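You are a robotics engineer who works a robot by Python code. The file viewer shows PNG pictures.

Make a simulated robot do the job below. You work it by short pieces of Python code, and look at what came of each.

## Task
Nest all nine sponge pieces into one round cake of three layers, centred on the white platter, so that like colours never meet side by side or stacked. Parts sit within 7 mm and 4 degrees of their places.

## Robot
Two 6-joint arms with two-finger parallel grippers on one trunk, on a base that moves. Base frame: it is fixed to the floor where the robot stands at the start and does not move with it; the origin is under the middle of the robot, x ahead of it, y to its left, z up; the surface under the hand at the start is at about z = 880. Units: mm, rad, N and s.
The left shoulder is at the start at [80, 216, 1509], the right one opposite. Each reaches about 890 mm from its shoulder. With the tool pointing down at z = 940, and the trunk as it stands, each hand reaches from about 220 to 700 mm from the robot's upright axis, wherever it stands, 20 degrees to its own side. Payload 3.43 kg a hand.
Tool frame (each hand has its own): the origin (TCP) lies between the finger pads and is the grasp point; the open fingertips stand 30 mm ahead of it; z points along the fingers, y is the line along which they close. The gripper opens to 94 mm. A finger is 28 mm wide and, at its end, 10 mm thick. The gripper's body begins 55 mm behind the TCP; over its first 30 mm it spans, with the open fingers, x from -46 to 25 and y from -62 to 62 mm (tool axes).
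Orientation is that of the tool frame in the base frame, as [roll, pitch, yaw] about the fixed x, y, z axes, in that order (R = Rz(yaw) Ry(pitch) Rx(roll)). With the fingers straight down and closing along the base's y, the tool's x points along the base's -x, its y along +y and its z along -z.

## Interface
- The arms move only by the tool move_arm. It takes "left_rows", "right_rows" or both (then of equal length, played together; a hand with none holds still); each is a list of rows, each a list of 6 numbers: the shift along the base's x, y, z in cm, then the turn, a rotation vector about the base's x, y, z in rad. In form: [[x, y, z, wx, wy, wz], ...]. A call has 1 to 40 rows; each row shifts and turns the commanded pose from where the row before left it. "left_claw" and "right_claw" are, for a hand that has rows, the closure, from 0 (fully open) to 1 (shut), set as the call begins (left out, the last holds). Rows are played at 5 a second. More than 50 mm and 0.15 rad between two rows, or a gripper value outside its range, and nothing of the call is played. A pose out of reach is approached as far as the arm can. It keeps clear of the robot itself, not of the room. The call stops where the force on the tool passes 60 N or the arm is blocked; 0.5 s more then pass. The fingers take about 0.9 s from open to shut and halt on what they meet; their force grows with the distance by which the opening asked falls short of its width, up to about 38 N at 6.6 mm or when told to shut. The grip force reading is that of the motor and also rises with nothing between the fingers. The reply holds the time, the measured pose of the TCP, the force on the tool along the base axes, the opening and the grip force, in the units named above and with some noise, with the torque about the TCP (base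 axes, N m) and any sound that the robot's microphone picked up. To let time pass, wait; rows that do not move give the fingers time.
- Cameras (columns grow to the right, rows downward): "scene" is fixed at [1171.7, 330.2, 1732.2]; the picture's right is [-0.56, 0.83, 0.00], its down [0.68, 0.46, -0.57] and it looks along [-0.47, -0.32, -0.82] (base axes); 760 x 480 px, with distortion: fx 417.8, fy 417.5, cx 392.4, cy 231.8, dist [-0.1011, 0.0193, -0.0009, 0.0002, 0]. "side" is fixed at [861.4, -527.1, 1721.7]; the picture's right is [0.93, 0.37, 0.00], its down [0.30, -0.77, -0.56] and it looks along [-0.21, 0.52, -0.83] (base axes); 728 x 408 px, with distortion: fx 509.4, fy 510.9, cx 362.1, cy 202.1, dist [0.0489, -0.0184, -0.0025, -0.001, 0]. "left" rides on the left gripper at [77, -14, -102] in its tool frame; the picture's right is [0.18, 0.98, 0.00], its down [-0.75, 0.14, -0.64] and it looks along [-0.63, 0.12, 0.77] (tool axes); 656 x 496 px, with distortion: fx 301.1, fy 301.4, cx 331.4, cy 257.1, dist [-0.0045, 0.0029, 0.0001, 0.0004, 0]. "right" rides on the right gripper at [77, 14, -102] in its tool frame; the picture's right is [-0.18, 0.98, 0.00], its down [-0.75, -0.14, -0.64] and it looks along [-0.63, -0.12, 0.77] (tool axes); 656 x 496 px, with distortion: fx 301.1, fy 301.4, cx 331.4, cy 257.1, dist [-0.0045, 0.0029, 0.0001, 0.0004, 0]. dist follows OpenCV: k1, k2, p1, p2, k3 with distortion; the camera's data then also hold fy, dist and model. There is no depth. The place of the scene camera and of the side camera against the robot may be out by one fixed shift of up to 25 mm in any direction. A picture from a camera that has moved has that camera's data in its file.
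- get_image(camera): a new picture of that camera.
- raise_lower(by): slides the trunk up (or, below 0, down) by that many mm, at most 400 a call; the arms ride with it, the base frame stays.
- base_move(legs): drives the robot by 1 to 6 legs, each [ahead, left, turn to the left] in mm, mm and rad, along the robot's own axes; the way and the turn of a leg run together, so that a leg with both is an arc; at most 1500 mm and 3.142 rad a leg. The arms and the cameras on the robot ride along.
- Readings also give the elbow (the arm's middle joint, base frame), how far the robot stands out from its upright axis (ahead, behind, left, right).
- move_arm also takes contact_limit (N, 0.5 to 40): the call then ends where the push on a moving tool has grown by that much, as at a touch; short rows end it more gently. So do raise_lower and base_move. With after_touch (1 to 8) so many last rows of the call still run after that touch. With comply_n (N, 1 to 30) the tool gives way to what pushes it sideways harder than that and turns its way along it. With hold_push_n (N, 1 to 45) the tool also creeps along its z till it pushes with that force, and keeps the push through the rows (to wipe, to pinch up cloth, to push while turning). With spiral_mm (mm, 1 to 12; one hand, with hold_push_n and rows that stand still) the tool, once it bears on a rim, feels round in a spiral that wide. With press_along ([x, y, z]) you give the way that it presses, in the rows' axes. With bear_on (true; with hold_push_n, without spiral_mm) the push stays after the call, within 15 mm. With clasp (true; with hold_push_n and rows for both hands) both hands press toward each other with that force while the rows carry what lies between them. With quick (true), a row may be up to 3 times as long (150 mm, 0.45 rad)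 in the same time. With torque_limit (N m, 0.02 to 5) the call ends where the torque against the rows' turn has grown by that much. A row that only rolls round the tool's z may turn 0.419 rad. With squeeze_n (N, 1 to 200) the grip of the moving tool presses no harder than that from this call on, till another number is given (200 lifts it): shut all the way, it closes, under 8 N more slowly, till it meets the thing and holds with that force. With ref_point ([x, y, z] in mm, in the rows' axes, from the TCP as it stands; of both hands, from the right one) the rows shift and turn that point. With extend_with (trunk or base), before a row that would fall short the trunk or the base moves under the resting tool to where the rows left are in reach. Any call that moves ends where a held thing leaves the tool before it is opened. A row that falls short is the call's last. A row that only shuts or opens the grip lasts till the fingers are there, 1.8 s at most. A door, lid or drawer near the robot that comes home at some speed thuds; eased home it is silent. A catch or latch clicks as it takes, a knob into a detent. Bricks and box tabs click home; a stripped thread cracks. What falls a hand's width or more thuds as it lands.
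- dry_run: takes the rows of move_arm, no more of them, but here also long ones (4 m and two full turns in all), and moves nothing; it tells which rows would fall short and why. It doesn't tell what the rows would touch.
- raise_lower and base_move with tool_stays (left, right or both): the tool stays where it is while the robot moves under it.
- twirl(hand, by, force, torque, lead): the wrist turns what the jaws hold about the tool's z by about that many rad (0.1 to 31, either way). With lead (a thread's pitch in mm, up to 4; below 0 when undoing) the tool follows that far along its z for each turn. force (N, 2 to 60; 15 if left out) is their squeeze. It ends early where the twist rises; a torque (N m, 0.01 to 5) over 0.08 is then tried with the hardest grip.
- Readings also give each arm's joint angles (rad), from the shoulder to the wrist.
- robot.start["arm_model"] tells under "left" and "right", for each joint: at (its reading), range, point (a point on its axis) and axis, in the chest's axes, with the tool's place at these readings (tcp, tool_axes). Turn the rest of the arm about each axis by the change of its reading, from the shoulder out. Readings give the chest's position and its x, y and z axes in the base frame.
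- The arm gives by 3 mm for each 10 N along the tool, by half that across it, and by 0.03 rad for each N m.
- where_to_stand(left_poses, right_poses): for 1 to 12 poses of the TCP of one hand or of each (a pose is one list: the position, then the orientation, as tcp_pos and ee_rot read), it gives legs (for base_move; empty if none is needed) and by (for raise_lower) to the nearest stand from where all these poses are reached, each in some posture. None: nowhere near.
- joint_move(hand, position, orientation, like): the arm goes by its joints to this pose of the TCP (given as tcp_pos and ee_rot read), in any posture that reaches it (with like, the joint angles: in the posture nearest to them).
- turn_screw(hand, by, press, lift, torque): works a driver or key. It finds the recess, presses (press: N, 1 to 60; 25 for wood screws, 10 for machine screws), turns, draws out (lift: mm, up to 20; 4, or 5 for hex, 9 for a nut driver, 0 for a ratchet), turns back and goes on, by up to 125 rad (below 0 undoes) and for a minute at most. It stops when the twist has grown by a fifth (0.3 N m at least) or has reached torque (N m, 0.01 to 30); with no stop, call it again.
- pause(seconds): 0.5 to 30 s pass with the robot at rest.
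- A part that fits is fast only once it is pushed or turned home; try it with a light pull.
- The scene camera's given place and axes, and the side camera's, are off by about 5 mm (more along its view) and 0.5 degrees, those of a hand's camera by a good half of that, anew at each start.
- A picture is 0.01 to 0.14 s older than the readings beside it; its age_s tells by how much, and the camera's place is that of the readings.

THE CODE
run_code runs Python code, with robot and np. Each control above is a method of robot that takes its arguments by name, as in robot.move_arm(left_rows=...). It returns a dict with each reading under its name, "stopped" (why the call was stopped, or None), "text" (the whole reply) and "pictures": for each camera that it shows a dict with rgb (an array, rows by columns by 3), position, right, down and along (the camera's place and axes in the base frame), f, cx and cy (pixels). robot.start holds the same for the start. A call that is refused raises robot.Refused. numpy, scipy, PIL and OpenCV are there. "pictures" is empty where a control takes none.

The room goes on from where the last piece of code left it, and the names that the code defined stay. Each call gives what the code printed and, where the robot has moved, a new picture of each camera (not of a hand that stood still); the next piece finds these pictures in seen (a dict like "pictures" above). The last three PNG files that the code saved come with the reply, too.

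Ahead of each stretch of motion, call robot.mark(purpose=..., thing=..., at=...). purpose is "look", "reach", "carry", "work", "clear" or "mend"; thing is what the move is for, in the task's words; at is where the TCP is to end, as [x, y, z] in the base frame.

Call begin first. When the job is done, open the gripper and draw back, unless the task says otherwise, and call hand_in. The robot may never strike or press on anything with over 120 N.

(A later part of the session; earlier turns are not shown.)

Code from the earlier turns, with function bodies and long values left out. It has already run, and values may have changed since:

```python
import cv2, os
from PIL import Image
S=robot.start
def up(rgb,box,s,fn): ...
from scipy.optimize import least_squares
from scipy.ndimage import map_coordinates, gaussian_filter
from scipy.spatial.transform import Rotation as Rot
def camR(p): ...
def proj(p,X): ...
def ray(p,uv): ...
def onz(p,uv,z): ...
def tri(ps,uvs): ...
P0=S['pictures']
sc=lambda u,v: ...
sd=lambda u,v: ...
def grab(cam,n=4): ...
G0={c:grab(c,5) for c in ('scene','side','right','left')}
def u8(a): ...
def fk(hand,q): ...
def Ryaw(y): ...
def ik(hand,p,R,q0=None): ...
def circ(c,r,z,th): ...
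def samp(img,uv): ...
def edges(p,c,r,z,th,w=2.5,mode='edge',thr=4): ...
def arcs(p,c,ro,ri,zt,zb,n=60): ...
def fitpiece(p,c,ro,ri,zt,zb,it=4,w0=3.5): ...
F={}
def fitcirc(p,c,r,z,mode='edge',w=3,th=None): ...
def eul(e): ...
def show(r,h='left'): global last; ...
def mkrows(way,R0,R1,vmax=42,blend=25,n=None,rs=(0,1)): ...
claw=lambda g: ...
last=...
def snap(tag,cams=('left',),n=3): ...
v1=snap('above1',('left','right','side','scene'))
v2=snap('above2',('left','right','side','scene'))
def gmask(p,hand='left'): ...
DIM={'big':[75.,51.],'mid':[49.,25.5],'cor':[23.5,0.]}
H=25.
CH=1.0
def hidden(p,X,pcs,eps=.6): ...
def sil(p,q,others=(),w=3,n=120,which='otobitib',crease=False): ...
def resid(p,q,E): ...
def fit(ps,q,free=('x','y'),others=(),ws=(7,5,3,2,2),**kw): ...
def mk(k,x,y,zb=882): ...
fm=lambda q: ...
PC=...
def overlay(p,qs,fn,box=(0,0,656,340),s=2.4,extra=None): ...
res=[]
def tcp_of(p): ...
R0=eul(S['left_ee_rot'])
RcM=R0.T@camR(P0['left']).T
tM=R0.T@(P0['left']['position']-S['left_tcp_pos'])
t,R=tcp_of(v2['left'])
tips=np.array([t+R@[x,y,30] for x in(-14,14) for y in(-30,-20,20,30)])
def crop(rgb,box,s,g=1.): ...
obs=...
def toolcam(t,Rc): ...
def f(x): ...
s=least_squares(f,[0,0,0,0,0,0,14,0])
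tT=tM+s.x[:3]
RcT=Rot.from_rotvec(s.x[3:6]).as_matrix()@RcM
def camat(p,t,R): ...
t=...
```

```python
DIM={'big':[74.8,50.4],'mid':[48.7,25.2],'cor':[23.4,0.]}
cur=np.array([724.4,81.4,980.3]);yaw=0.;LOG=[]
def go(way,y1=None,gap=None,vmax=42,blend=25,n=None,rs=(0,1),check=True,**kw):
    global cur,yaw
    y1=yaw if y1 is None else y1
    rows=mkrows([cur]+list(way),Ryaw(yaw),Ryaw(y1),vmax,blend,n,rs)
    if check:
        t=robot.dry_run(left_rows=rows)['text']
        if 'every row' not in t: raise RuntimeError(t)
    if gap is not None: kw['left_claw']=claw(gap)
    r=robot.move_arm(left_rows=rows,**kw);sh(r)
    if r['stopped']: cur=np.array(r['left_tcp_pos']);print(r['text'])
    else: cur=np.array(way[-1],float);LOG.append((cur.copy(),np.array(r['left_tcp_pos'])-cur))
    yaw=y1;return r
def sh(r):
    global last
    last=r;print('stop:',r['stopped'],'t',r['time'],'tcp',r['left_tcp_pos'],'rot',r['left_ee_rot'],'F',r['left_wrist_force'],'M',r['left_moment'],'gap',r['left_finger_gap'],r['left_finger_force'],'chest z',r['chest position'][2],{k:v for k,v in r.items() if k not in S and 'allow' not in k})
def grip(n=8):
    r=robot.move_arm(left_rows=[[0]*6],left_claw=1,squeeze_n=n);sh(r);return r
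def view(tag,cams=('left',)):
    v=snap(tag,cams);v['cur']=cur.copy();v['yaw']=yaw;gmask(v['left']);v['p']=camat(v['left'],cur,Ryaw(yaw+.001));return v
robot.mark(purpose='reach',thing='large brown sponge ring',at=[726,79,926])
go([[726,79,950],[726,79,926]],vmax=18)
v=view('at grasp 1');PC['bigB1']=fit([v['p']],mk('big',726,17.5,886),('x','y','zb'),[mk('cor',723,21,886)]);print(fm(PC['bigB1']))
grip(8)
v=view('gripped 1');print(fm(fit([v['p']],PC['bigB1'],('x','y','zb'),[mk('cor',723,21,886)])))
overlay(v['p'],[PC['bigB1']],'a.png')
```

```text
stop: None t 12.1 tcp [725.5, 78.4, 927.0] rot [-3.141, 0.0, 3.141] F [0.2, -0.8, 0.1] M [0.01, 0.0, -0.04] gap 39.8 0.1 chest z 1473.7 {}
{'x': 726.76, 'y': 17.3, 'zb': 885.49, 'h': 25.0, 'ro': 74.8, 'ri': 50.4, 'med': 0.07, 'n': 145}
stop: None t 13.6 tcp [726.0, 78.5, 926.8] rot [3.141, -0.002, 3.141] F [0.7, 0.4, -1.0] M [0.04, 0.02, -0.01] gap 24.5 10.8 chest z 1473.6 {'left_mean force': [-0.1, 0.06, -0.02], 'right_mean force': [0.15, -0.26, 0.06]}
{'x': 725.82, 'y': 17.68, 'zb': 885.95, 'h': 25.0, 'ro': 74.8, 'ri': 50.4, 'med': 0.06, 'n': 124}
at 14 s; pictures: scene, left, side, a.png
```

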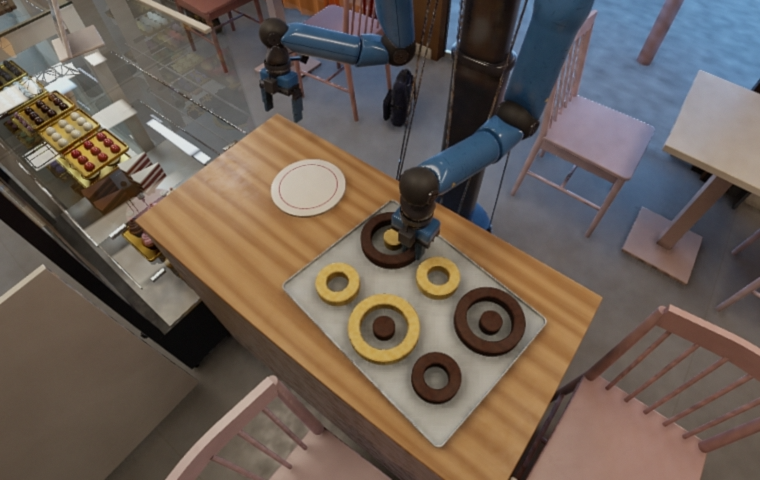

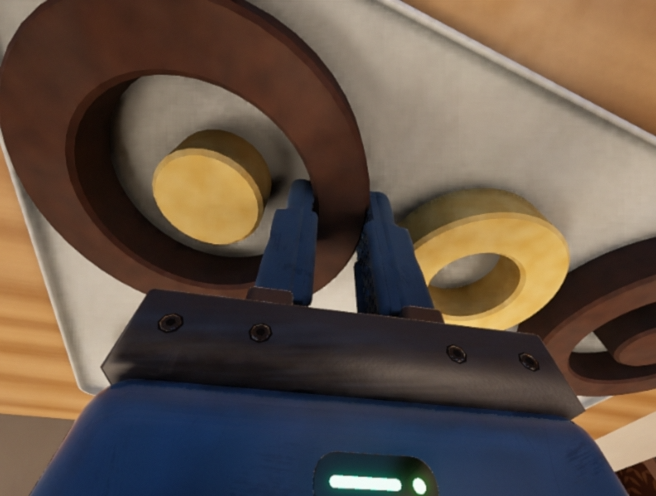

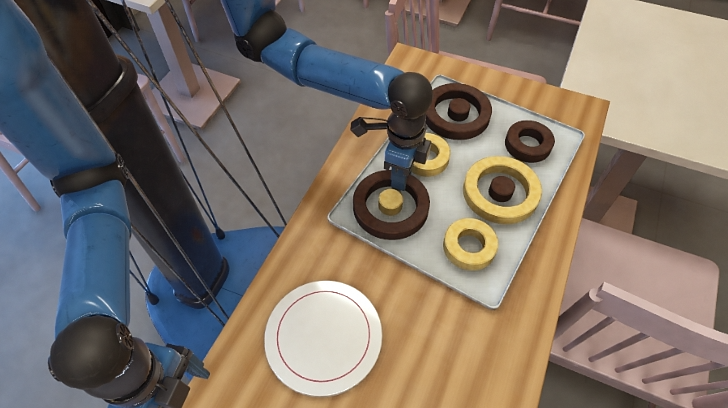

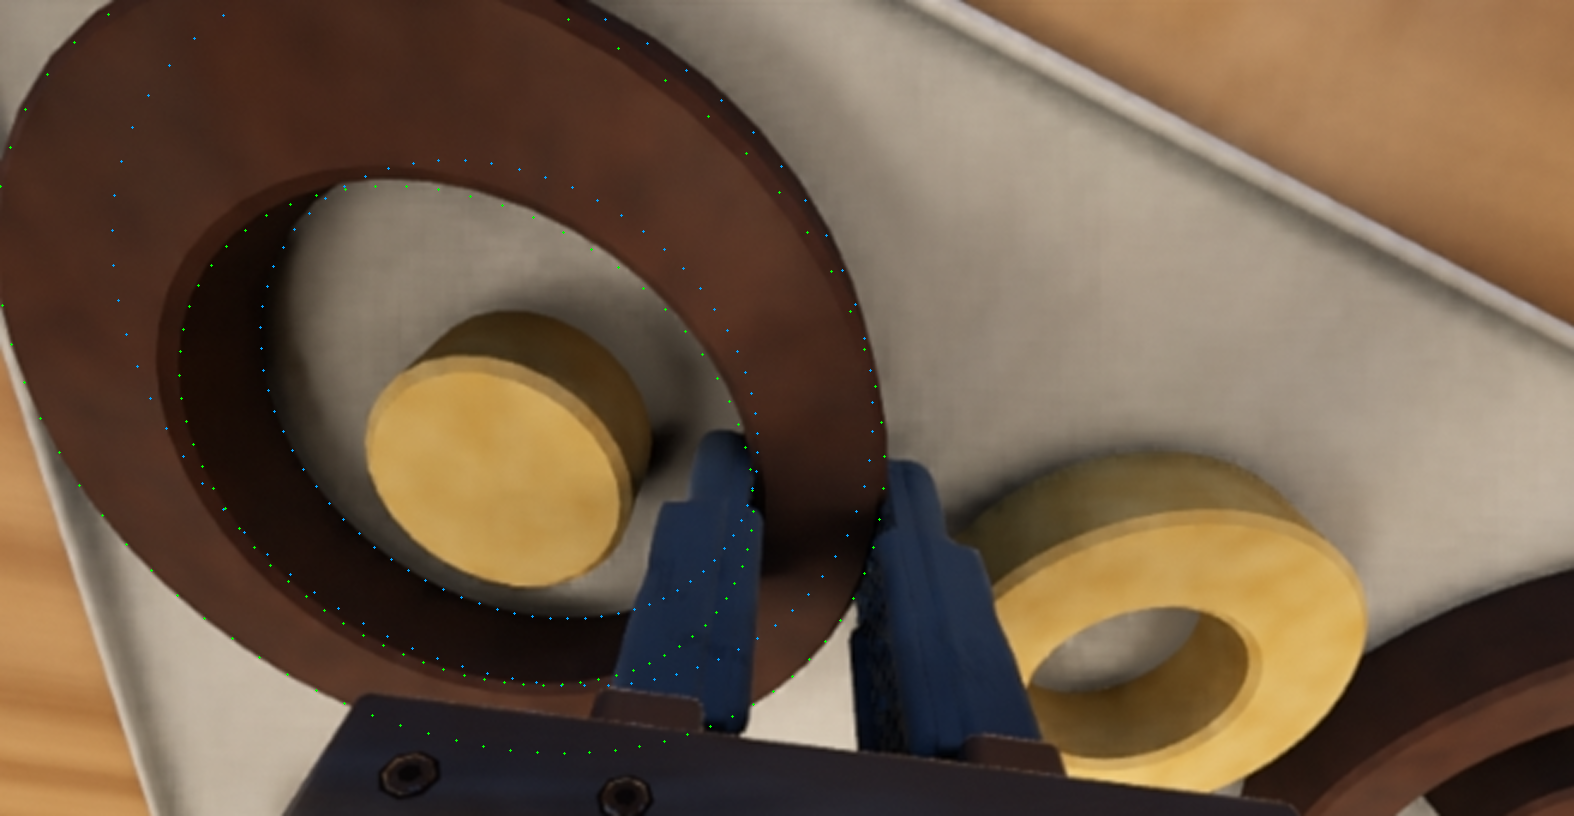

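```python
robot.mark(purpose='carry',thing='large brown sponge ring',at=[707,-206,928])
go([[726,79,985],[707,-206,985],[707,-206,955]],blend=25)
v=view('over platter',('left','side','right','scene'))
q=fit([v['p']],mk('big',cur[0]-.2,cur[1]-61.3,cur[2]-40),('x','y','zb'));print(fm(q),np.array([q['x'],q['y'],q['zb']])-cur)
overlay(v['p'],[q],'a.png',extra=circ((707,-267.5),78,887,np.linspace(0,6.28,40)))
```

```text
stop: None t 16.8 tcp [706.5, -207.2, 953.1] rot [3.137, -0.002, 3.141] F [0.4, -0.1, -0.5] M [0.09, 0.01, -0.01] gap 24.5 10.6 chest z 1473.7 {}
{'x': 706.87, 'y': -267.29, 'zb': 914.98, 'h': 25.0, 'ro': 74.8, 'ri': 50.4, 'med': 0.05, 'n': 137} [ -0.1250286  -61.29224052 -40.0223234 ]
at 17 s; pictures: scene, left, side, a.png
```

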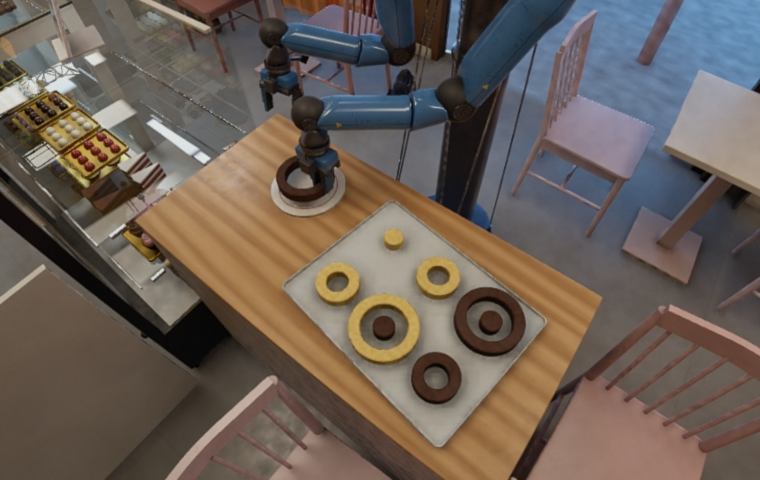

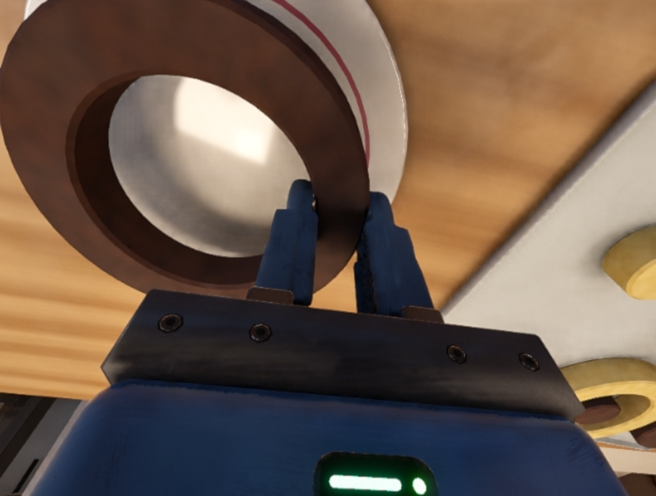

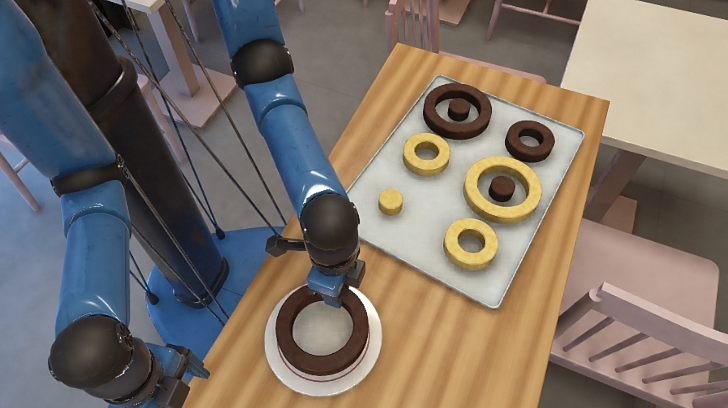

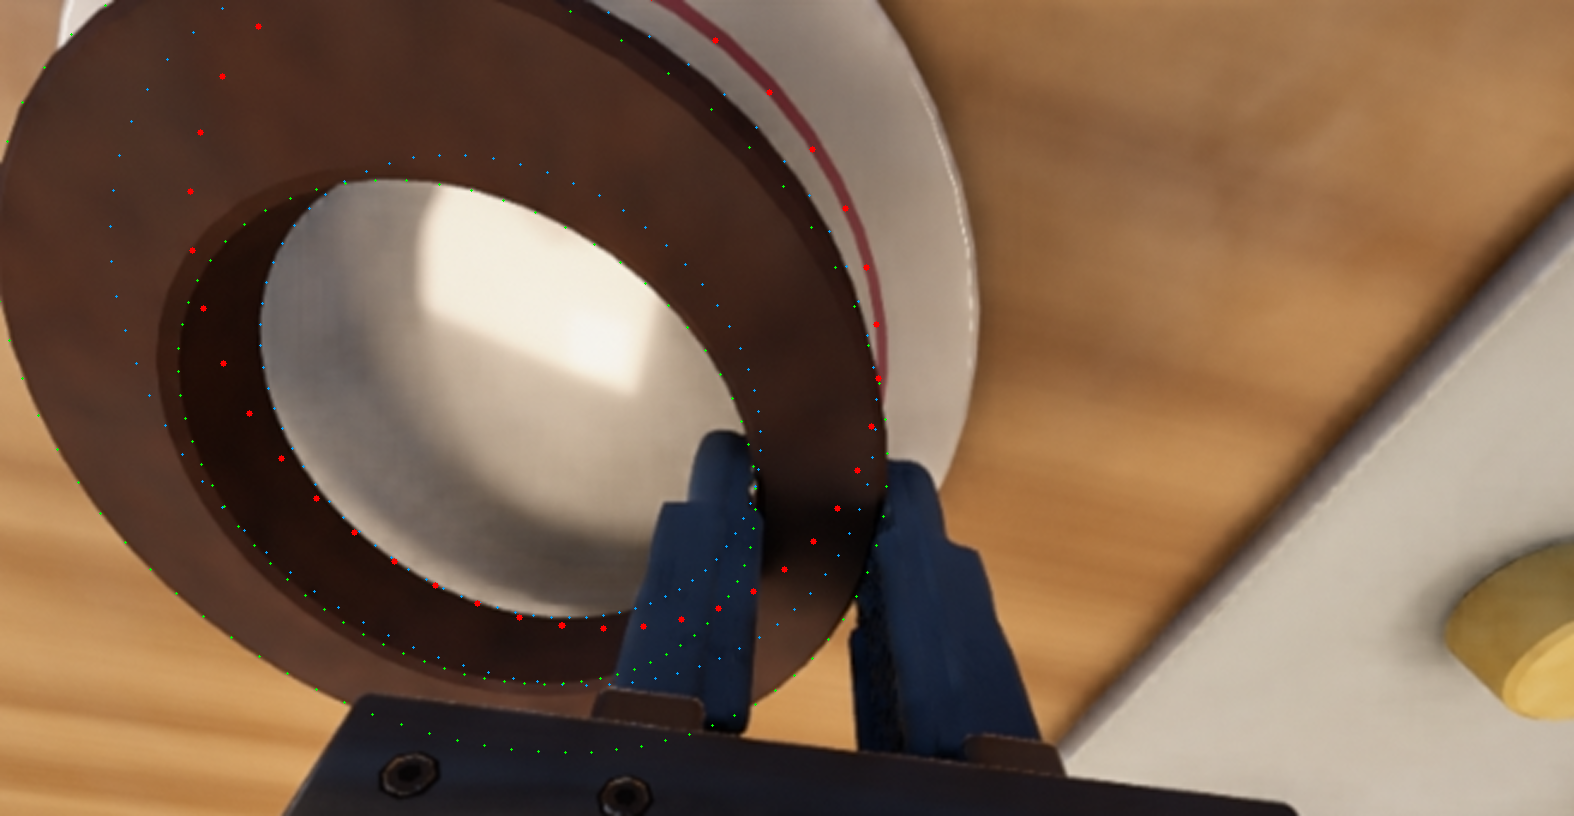

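```python
def touch(xy,z0,z1,lim=2.5,step=1.5):
    global cur
    a=np.array([xy[0],xy[1],z0]);d=a-cur;n=int(max(1,np.ceil(np.linalg.norm(d)/5)))
    k=min(n,2);rows=[[d[0]/k/10*(i<k),d[1]/k/10*(i<k),d[2]/n/10,0,0,0] for i in range(n)]
    m=int(np.ceil((z0-z1)/step));rows+=[[0,0,(z1-z0)/max(m,1)/10,0,0,0]]*m
    r=robot.move_arm(left_rows=rows,contact_limit=lim);sh(r)
    cur=np.array([xy[0],xy[1],r['left_tcp_pos'][2] if r['stopped'] else z1]);return r
r=touch((707,-205.2),932,920)
v=view('set 1',('left','side'))
overlay(v['p'],[],'a.png',extra=circ((707,-266.5),78,cur[2]-40,np.linspace(0,6.28,40)))
up(u8(v['side']['rgb']),(250,260,400,408),7,'b.png')
```

```text
stop: stopped in row 8 (left hand): the force on the tool changed by as much as was asked; the commanded pose now lies on the row's line, as far along as the tool got t 18.9 tcp [706.9, -205.1, 930.5] rot [3.139, -0.002, 3.141] F [0.9, 0.1, -1.5] M [0.05, 0.03, 0.01] gap 24.5 10.7 chest z 1473.9 {'stopped in row 8 (left hand)': "the force on the tool changed by as much as was asked; the commanded pose now lies on the row's line, as far along as the tool got"}
at 19 s; pictures: scene, left, side, a.png, b.png
```

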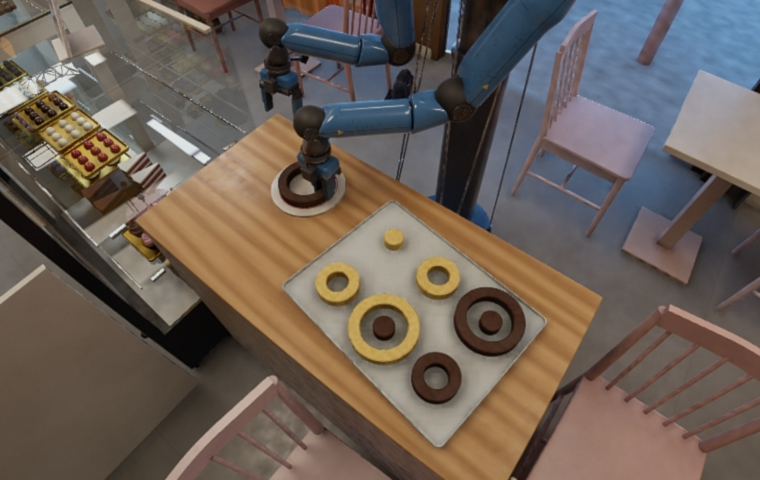

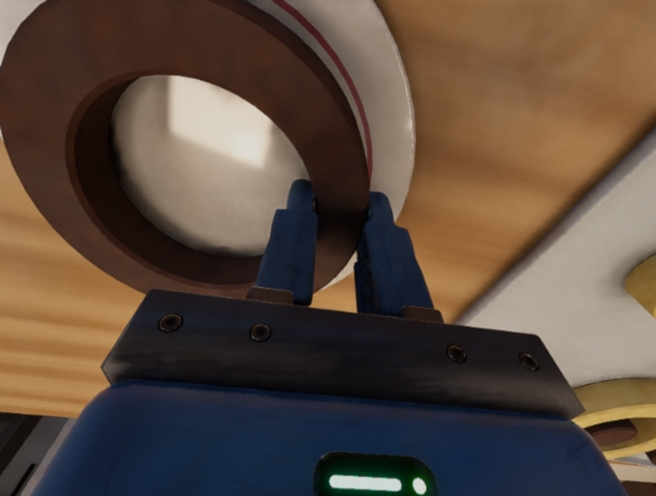

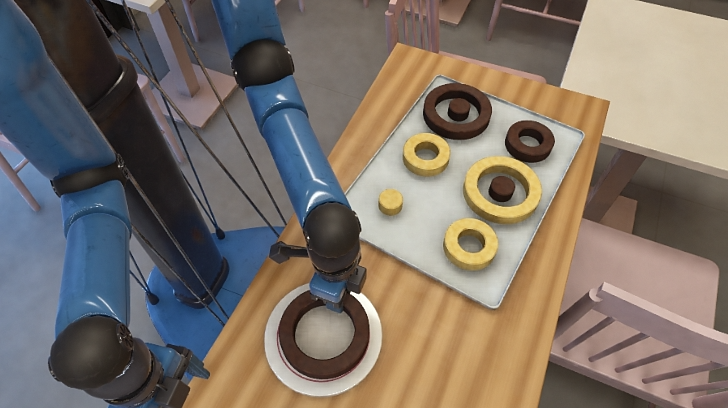

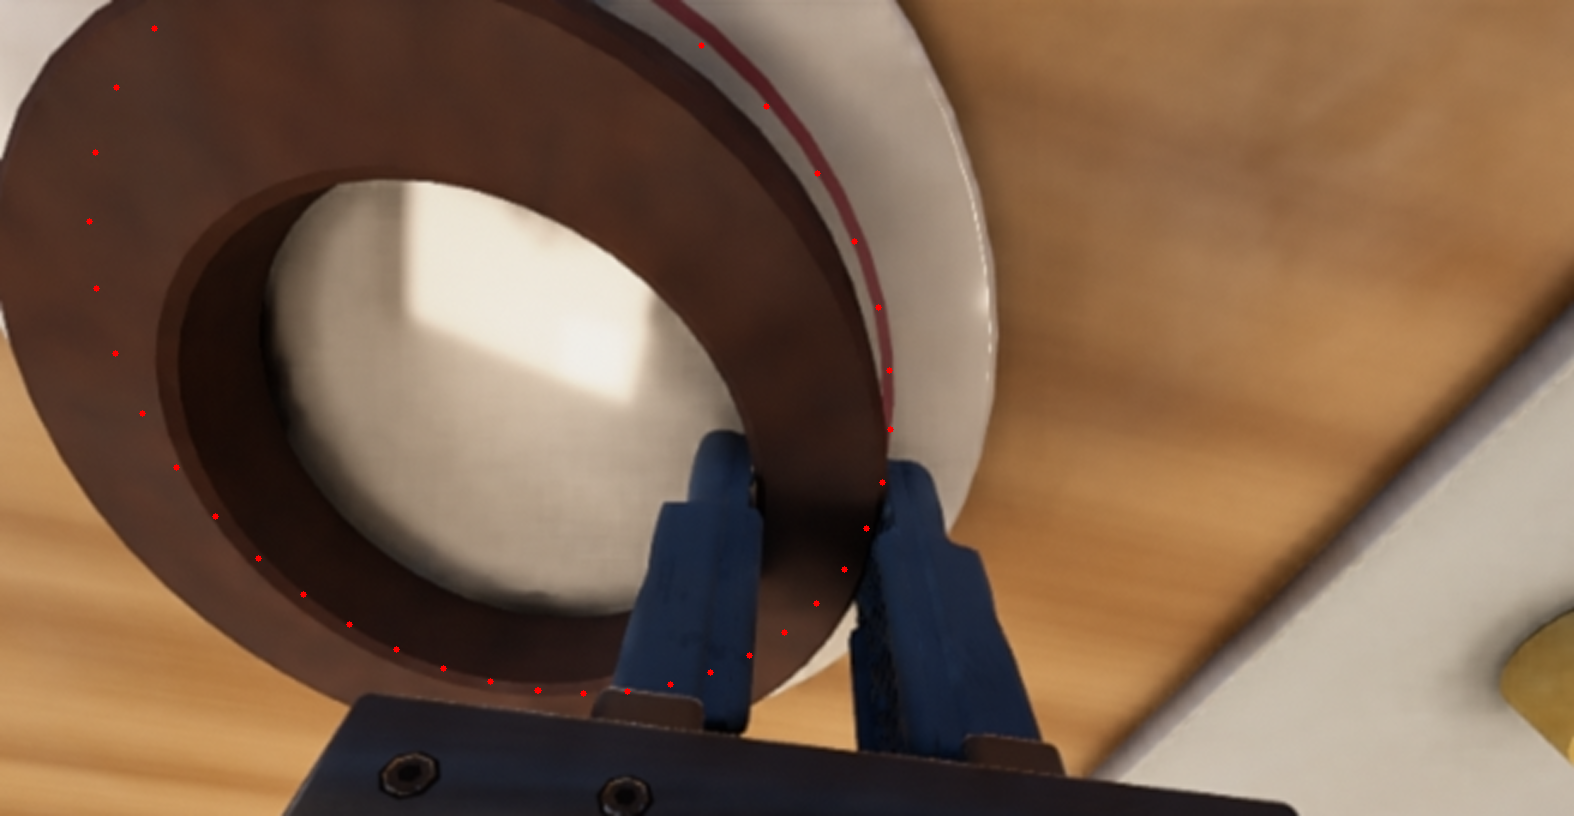

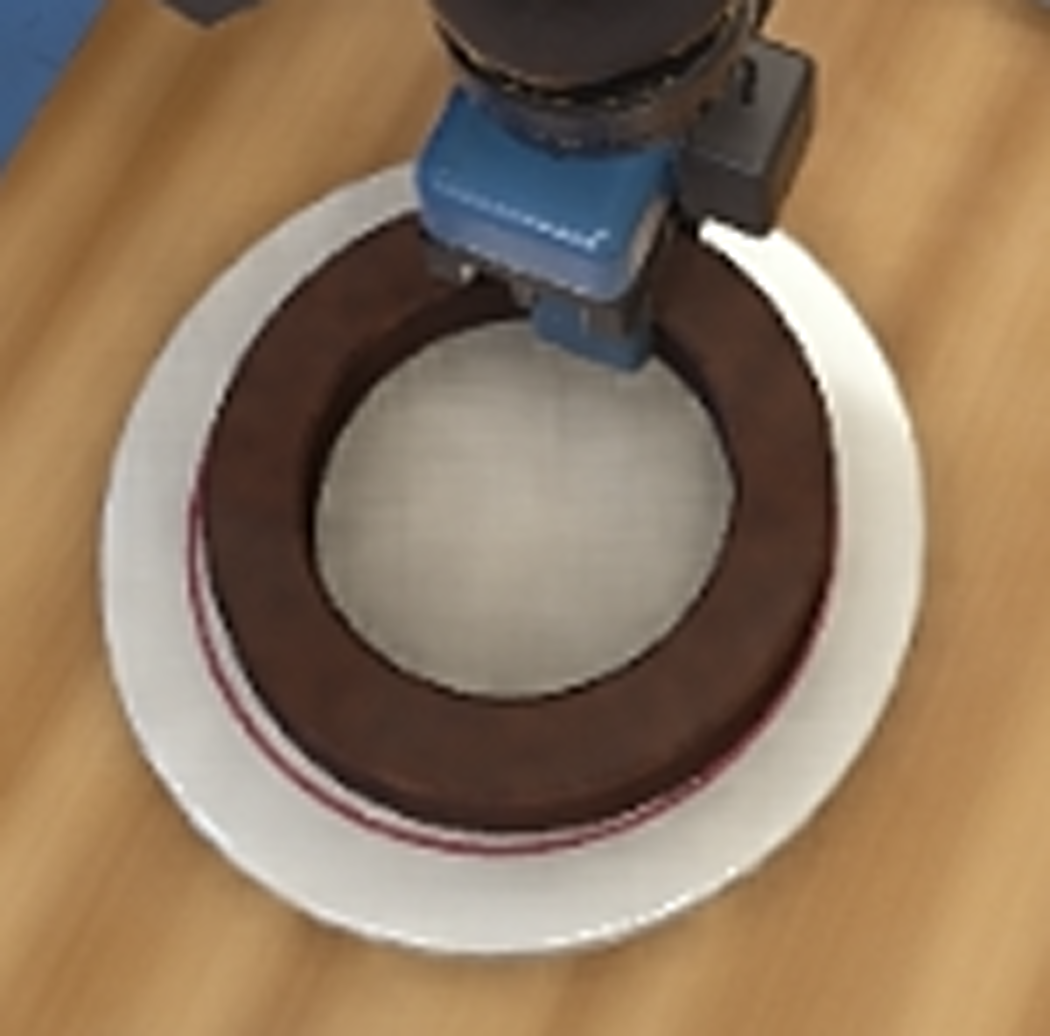

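```python
v3=view('set 1b',('left','side','scene','right'))
def redpts(p,c,r,z,w=4):
    th=np.linspace(0,2*np.pi,240,endpoint=False);im=np.asarray(p['rgb'],np.float32)
    q=dict(p);red=im[...,0]+im[...,2]-2*im[...,1];q['rgb']=np.dstack([-red]*3)
    uv=edges(q,c,r,z,th,w=w,mode='line',thr=25);col=samp(im,uv);return uv[(col[:,0]+col[:,2]-2*col[:,1]>50)&(col[:,2]>col[:,1]-2)]
for hv in (0,1.5,3):
    uv=redpts(v3['p'],(707,-266.5),78,890.5-hv,6);X=onz(v3['p'],uv,890.5-hv)[:,:2]
    s=least_squares(lambda c:np.linalg.norm(X-c,axis=1)-77.7,[707,-266],loss='cauchy',f_scale=.3)
    print('hover',hv,'left: ring-plate',(np.array([706.87,-266.5])-s.x).round(1),len(uv))
    for cam,c in (('side',(690,-272)),('scene',(685,-270))):
        pc=fitcirc(G0[cam],c,78,885,'line',3)[0]
        q=fit([v3[cam]],mk('big',c[0]+2,c[1]+1,885+hv),('x','y'),ws=(3,2,2))
        print('   ',cam,np.round([q['x']-pc[0],q['y']-pc[1]],1),round(q['med'],2))
    gmask(v3['right'],'right');pr_=dict(v2['right']);pc=fitcirc(pr_,(706,-267),78,889,'line',6)[0];pr_['rgb']=v3['right']['rgb']
    q=fit([pr_],mk('big',pc[0]+2,pc[1]+1,889+hv),('x','y'),ws=(4,3,2,2));print('    right',np.round([q['x']-pc[0],q['y']-pc[1]],1),round(q['med'],2),pc)
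up(u8(v3['right']['rgb']),(420,110,656,340),5,'a.png')
```

```text
hover 0 left: ring-plate [3.1 1.3] 15
    side [2.2 1.5] 0.23
    scene [ 2.6 -0.2] 0.94
    right [4.3 4.1] 0.53 [ 707.  -265.3   78.2]
hover 1.5 left: ring-plate [2.8 1.2] 16
    side [2.6 1. ] 0.32
    scene [3.3 1. ] 0.87
    right [2.8 1.9] 0.33 [ 707.  -265.3   78.2]
hover 3 left: ring-plate [2.5 1. ] 16
    side [3.  0.6] 0.41
    scene [4.  2.1] 0.76
    right [ 1.4 -0. ] 0.25 [ 707.  -265.3   78.2]
at 19 s; pictures: a.png
```

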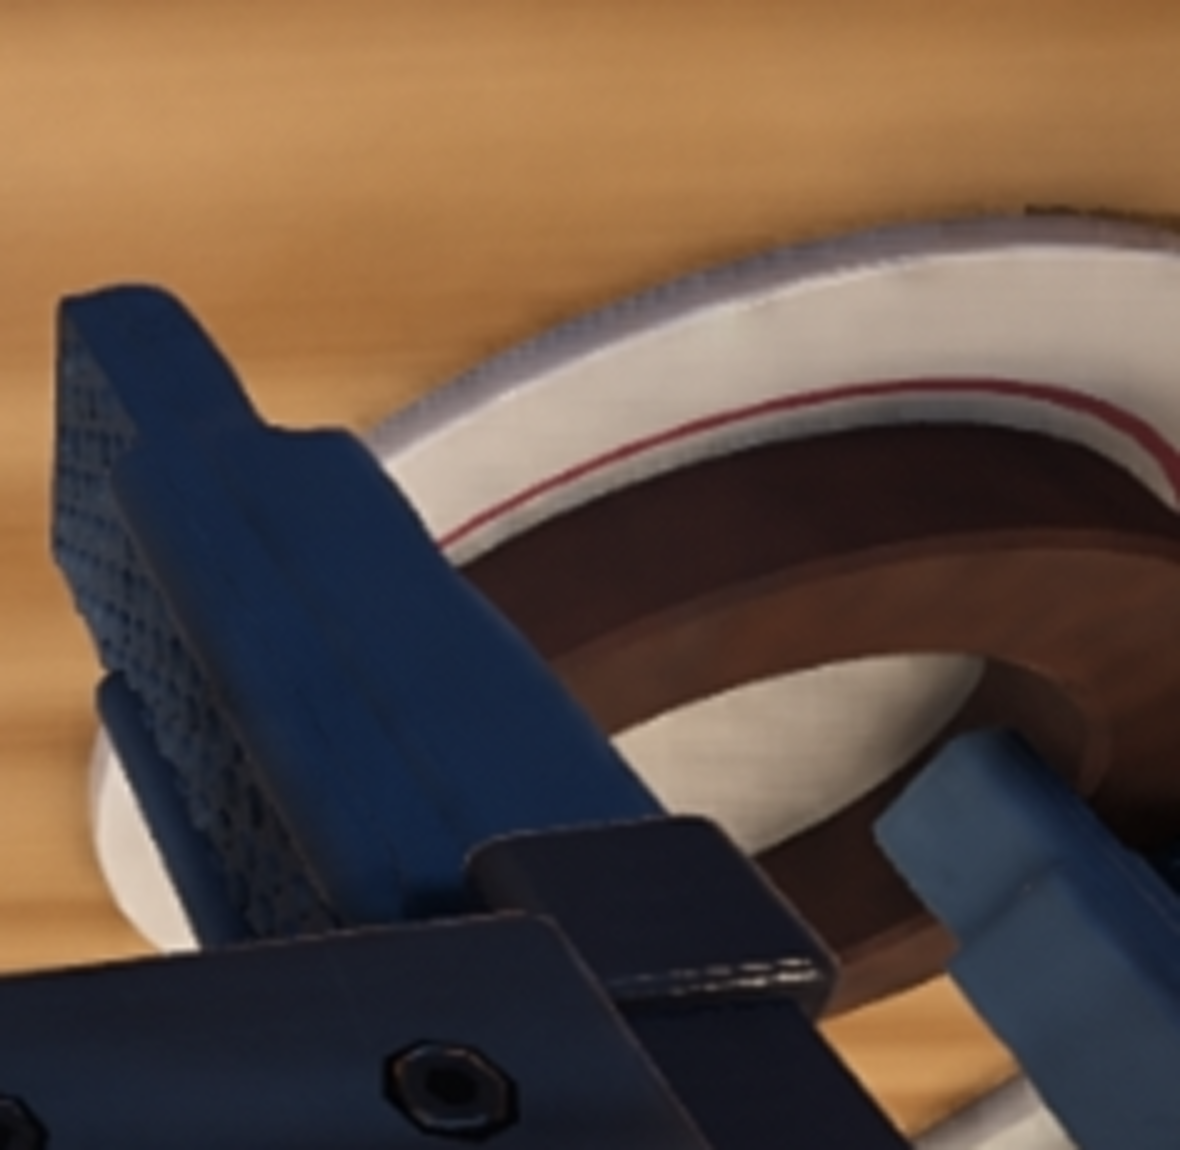

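```python
go([cur+[-2.6,-1.1,-.6]],n=1)
def release(g):
    r=robot.move_arm(left_rows=[[0]*6],left_claw=claw(g));sh(r);return r
robot.mark(purpose='clear',thing='large brown sponge ring',at=[704,-206,975])
release(42)
v=view('released 1',('left','side'))
B1=fit([v['p']],mk('big',cur[0]-.2,cur[1]-61.3,cur[2]-40.5),('x','y','zb'));print(fm(B1))
PCs=fitcirc(G0['side'],(690,-272),78,885,'line',3)[0]
q=fit([v['side']],mk('big',690,-272,885),('x','y'),ws=(3,2,2));print('side off',q['x']-PCs[0],q['y']-PCs[1])
robot.mark(purpose='reach',thing='yellow middle sponge ring',at=[752.5,197.3,931])
go([[cur[0],cur[1],975],[752.5,197.3,975],[752.5,197.3,955]],blend=22)
v=view('above midY2')
for k in PC:
    if k!='bigB1': PC[k]=mk(k,F[k,'side']['x']+17.7,F[k,'side']['y']+5.5,886)
del PC['bigB1']
def others(k): return [PC[j] for j in PC if j!=k]
for k in('midY2','bigB2','coreB2'):
    print(k,fm(fit([v['p']],PC[k],('x','y'),others(k))),fm(fit([v['p']],PC[k],('x','y','zb'),others(k),ws=(5,3,2,2))))
overlay(v['p'],[PC['midY2']],'a.png')
```

```text
stop: None t 19.3 tcp [705.6, -207.9, 929.8] rot [3.139, 0.0, 3.141] F [0.9, -0.9, -0.8] M [-0.02, 0.06, 0.05] gap 24.5 10.3 chest z 1474.0 {}
stop: None t 20.4 tcp [704.3, -207.0, 930.0] rot [3.139, -0.002, 3.141] F [0.0, 0.6, 0.2] M [0.01, -0.03, -0.01] gap 42.5 0.1 chest z 1474.0 {'left_mean force': [0.24, 0.13, 0.19], 'right_mean force': [-0.23, 0.08, 0.01]}
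{'x': 704.23, 'y': -267.79, 'zb': 890.87, 'h': 25.0, 'ro': 74.8, 'ri': 50.4, 'med': 0.08, 'n': 149}
side off -1.4855408349371828 -0.7405141741797365
stop: None t 24.3 tcp [751.9, 197.8, 956.0] rot [3.139, -0.002, 3.141] F [0.0, 0.8, -0.2] M [0.03, 0.01, 0.0] gap 42.5 0.1 chest z 1474.0 {}
midY2 {'x': 753.59, 'y': 161.61, 'zb': 886, 'h': 25.0, 'ro': 48.7, 'ri': 25.2, 'med': 0.24, 'n': 183} {'x': 753.93, 'y': 161.51, 'zb': 885.19, 'h': 25.0, 'ro': 48.7, 'ri': 25.2, 'med': 0.15, 'n': 175}
bigB2 {'x': 780.42, 'y': 305.11, 'zb': 886, 'h': 25.0, 'ro': 74.8, 'ri': 50.4, 'med': 0.14, 'n': 116} {'x': 780.48, 'y': 305.43, 'zb': 885.67, 'h': 25.0, 'ro': 74.8, 'ri': 50.4, 'med': 0.12, 'n': 115}
coreB2 {'x': 783.02, 'y': 309.69, 'zb': 886, 'h': 25.0, 'ro': 23.4, 'ri': 0.0, 'med': 0.14, 'n': 116} {'x': 782.53, 'y': 309.09, 'zb': 886.77, 'h': 25.0, 'ro': 23.4, 'ri': 0.0, 'med': 0.09, 'n': 115}
at 24 s; pictures: scene, left, side, a.png
```

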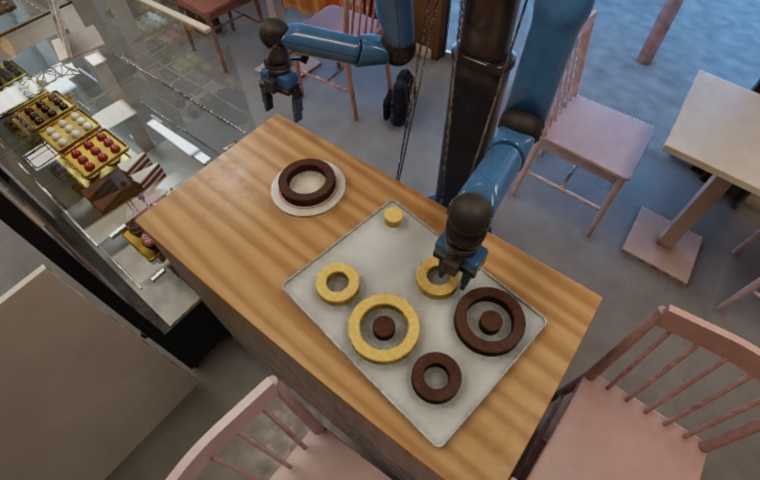

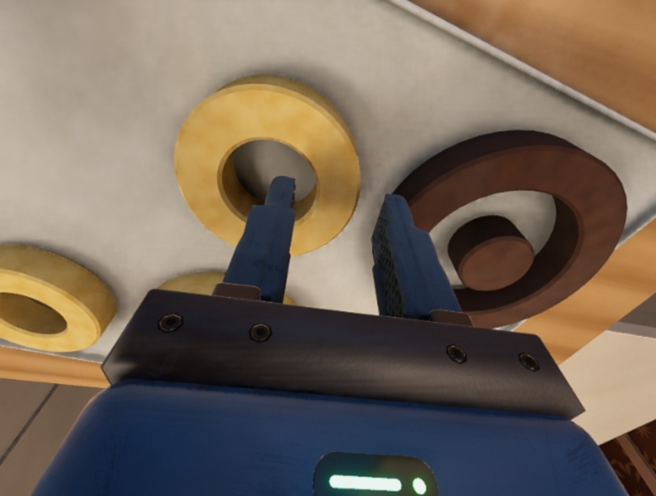

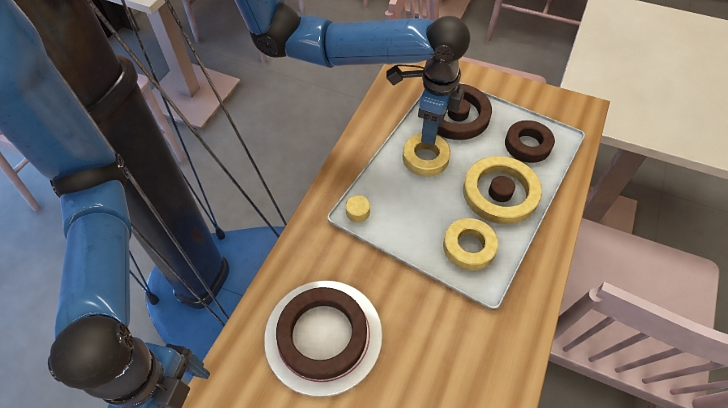

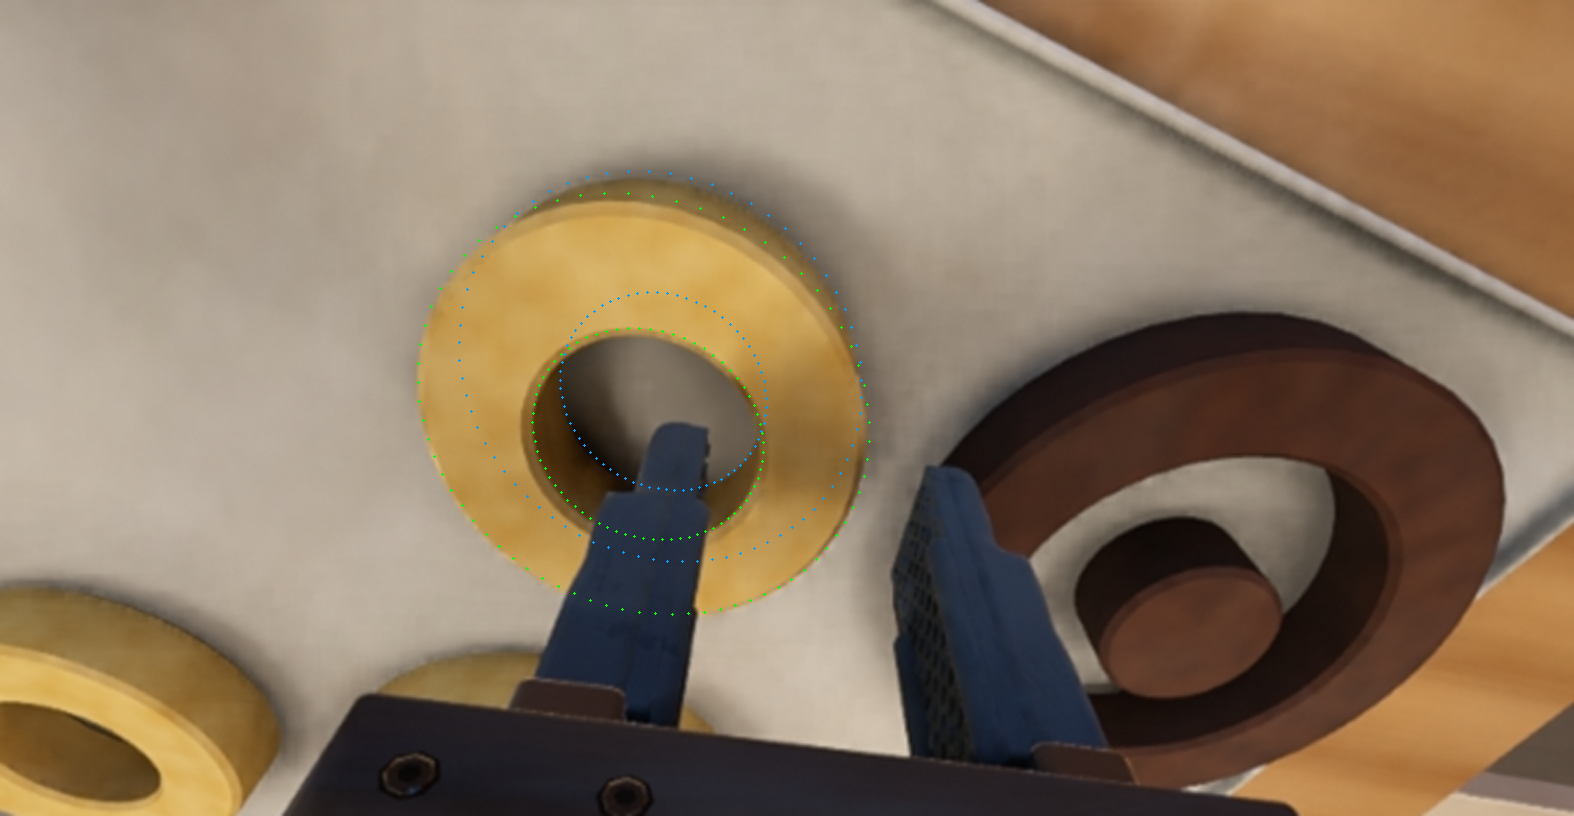

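```python
w=snap('recheck',('side','scene','right'))
def diffim(a,b,box,s,fn):
    d=np.abs(gaussian_filter(a-b*(a.mean()/b.mean()),(.5,.5,0)))*4;up(u8(d),box,s,fn)
diffim(w['side']['rgb'],G0['side']['rgb'],(250,60,600,408),3,'a.png')
up(u8(w['side']['rgb']),(250,160,450,408),5,'b.png')
def offs(w,k='big',dz=0,oth=(),which='otobitib',crease=False):
    out={}
    for cam,c in (('side',(690,-272)),('scene',(685,-270))):
        if cam not in w: continue
        pc=fitcirc(G0[cam],c,78,885,'line',3)[0]
        q=fit([w[cam]],mk(k,c[0],c[1],885+dz),('x','y'),ws=(3,2,2),which=which,crease=crease)
        pe=fitcirc(w[cam],c,99.5,885,'edge',2)[0]-fitcirc(G0[cam],c,99.5,885,'edge',2)[0]
        print('   ',cam,np.round([q['x']-pc[0],q['y']-pc[1]],1),round(q['med'],2),'plate moved',pe.round(1))
offs(w)
c=onz(w['side'],(358,205),906)[0];q=fit([w['side']],mk('cor',c[0],c[1],882),('x','y'),ws=(3,2,2));print(fm(q))
PC['coreY']=mk('cor',q['x']+17.7,q['y']+5,886)
print(last['text'])
```

```text
side [-1.5 -0.8] 0.25 plate moved [ 0.  -0.1  0. ]
    scene [-2.4 -3. ] 0.36 plate moved [0. 0. 0.]
{'x': 652.38, 'y': -22.29, 'zb': 882, 'h': 25.0, 'ro': 23.4, 'ri': 0.0, 'med': 0.31, 'n': 116}
time: 24.3
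left_tcp_pos: [751.9, 197.8, 956.0]
left_ee_rot: [3.139, -0.002, 3.141]
left_wrist_force: [0.0, 0.8, -0.2]
left_moment: [0.03, 0.01, 0.0]
left_finger_gap: 42.5
left_finger_force: 0.1
left_joint angles: [0.101, 0.105, 0.0, 1.721, -0.002, -1.827, -0.101]
left_elbow: [436.0, 164.2, 1117.0]
right_tcp_pos: [572.6, -461.5, 980.9]
right_ee_rot: [-3.138, 0.151, -3.043]
right_wrist_force: [-0.3, 0.5, 0.7]
right_moment: [-0.01, 0.02, -0.02]
right_finger_gap: 93.8
right_finger_force: 0.1
right_joint angles: [0.81, -0.239, 0.0, 2.15, 0.119, -1.813, -0.874]
right_elbow: [327.6, -235.3, 1112.4]
left joints allow a turn about the tool's z of: [2.793, -2.967]
trunk travel left (down, up): [-805.0, 35.0]
robot x, y, heading: [281.3, -58.5, 0.0]
stands out: [515.0, 404.0, 345.0, 467.0]
chest position: [282.8, -58.1, 1474.0]
chest axes: [[1.0, -0.0009, -0.0001], [0.0009, 1.0, 0.0001], [0.0001, -0.0001, 1.0]]
at 24 s; pictures: a.png, b.png
```

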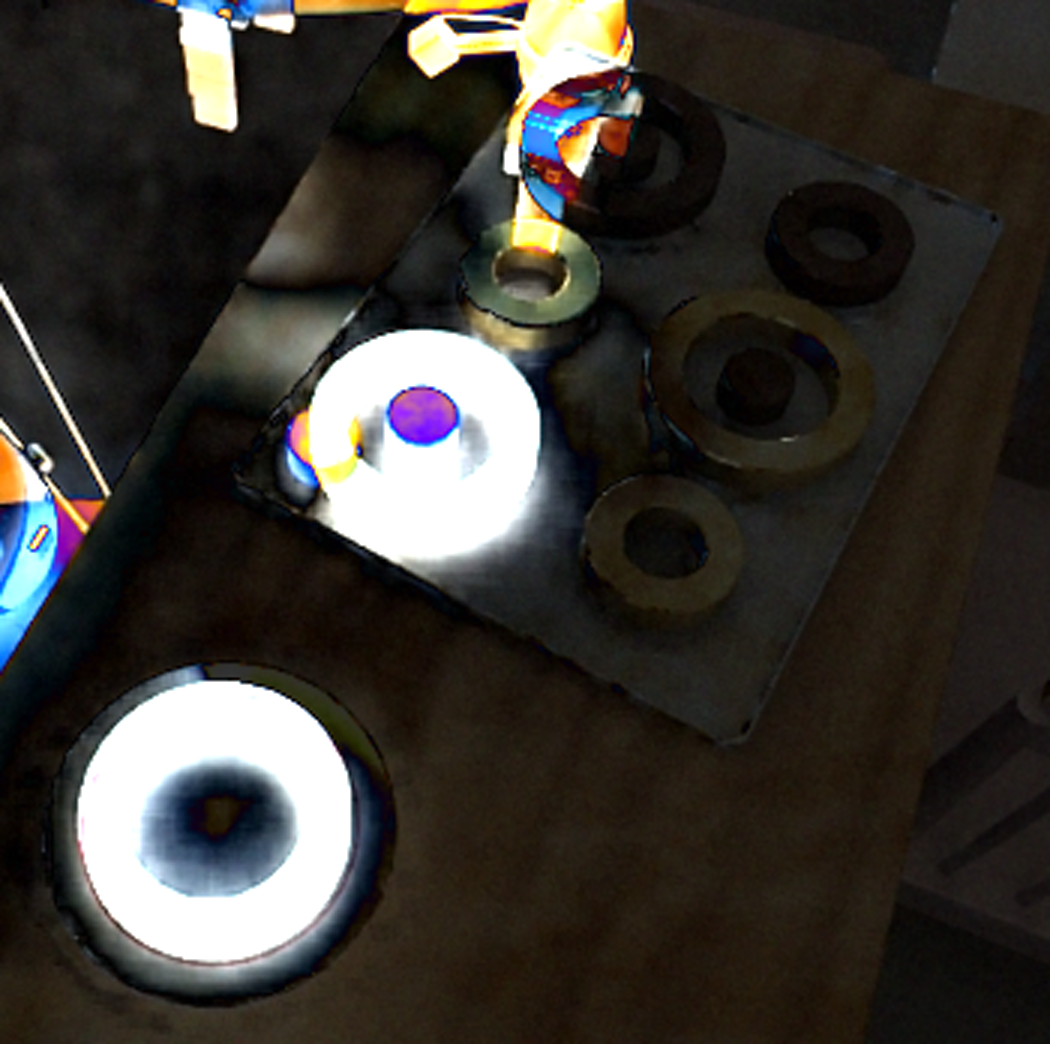

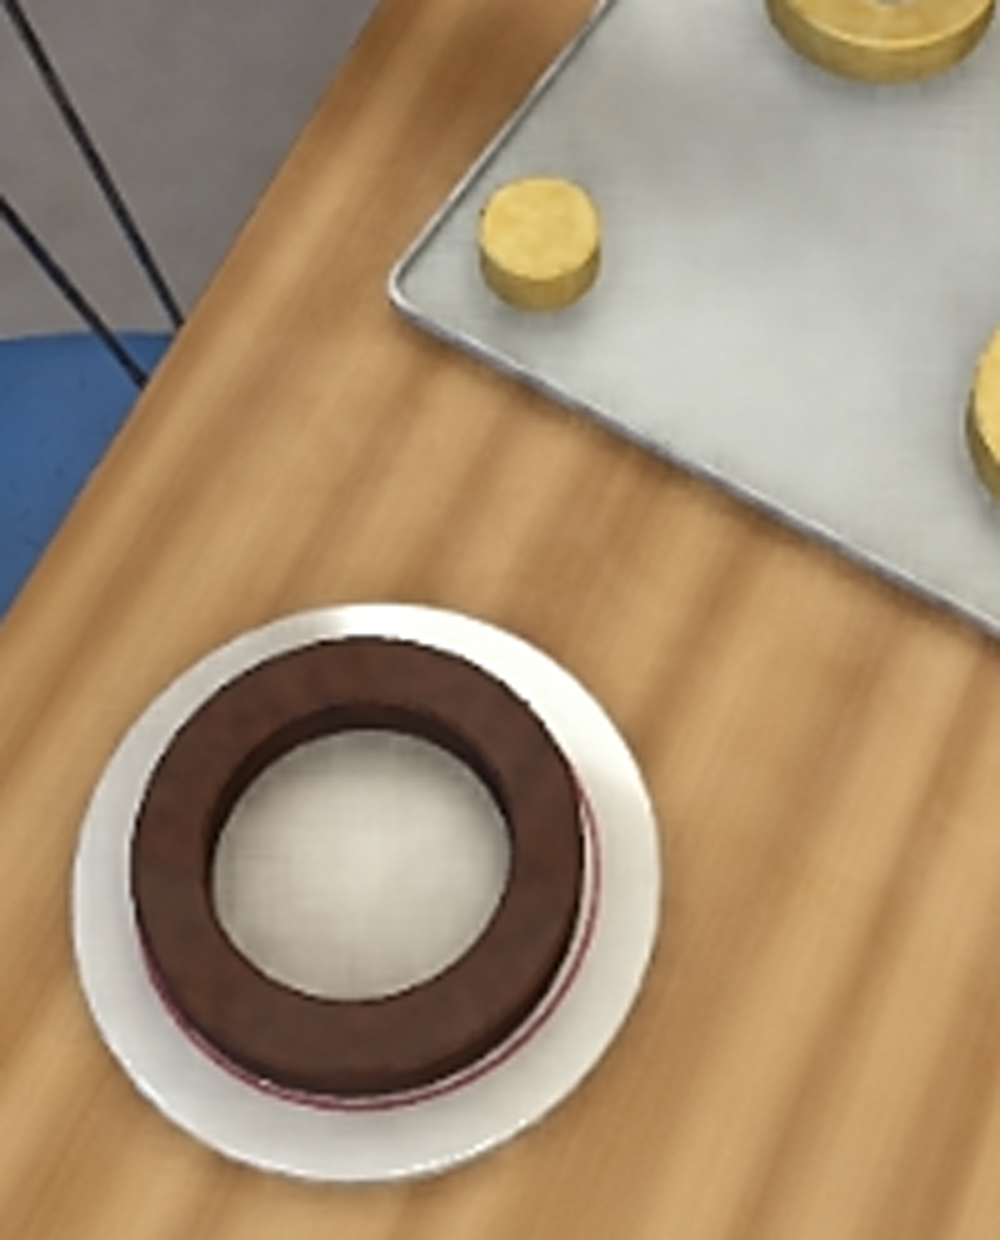

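```python
robot.mark(purpose='reach',thing='yellow middle sponge ring',at=[753.8,196.4,931.2])
go([[753.8,196.4,946],[753.8,196.4,931.2]],gap=37,n=5,blend=5)
grip(8)
v=view('gripped 2')
q=fit([v['p']],mk('mid',753.8,161.5,885.7),('x','y','zb'),others('midY2'),ws=(5,3,2,2));inh=np.array([q['x'],q['y'],q['zb']])-cur;print(fm(q),inh)
assert 22<last['left_finger_gap']<30
del PC['midY2']
C=np.array([704.,-267.8]);ZP=890.3
robot.mark(purpose='carry',thing='yellow middle sponge ring',at=[704,-233,947])
tx=C-inh[:2];zh=ZP+25-inh[2]+6
go([[cur[0],cur[1],982],[*tx,987],[*tx,zh]],blend=22)
v=view('over 2',('left','side'))
hq=fit([v['p']],mk('mid',*(cur+inh)),('x','y','zb'),ws=(3,2,2));print('held',fm(hq),np.array([hq['x'],hq['y'],hq['zb']])-cur)
tq=fit([v['p']],mk('big',*C,ZP),('x','y','zb'),[hq],which='otob');print('target',fm(tq))
overlay(v['p'],[hq,tq],'a.png')
up(u8(v['side']['rgb']),(250,260,400,408),6,'b.png')
```

```text
stop: None t 25.7 tcp [753.2, 196.5, 930.1] rot [3.139, -0.002, 3.141] F [-0.1, 0.0, 0.0] M [0.02, 0.01, -0.02] gap 38.5 0.0 chest z 1474.0 {}
stop: None t 27.1 tcp [753.0, 196.2, 930.1] rot [3.139, -0.002, 3.141] F [0.4, 0.0, 1.3] M [0.01, 0.02, 0.01] gap 26.1 10.7 chest z 1474.0 {'left_mean force': [-0.28, 0.0, 0.56], 'right_mean force': [-0.01, -0.05, 0.18]}
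{'x': 753.28, 'y': 161.59, 'zb': 886.76, 'h': 25.0, 'ro': 48.7, 'ri': 25.2, 'med': 0.13, 'n': 149} [ -0.52057788 -34.81339418 -44.43865159]
stop: None t 31.2 tcp [705.0, -233.1, 965.9] rot [3.137, -0.002, 3.141] F [0.3, -0.2, -1.1] M [0.02, 0.0, -0.01] gap 26.1 10.5 chest z 1474.0 {}
held {'x': 703.8, 'y': -267.76, 'zb': 921.8, 'h': 25.0, 'ro': 48.7, 'ri': 25.2, 'med': 0.12, 'n': 159} [ -0.71718305 -34.77195619 -43.93765407]
target {'x': 703.69, 'y': -269.38, 'zb': 890.31, 'h': 25.0, 'ro': 74.8, 'ri': 50.4, 'med': 0.06, 'n': 68}
at 31 s; pictures: scene, left, side, a.png, b.png
```

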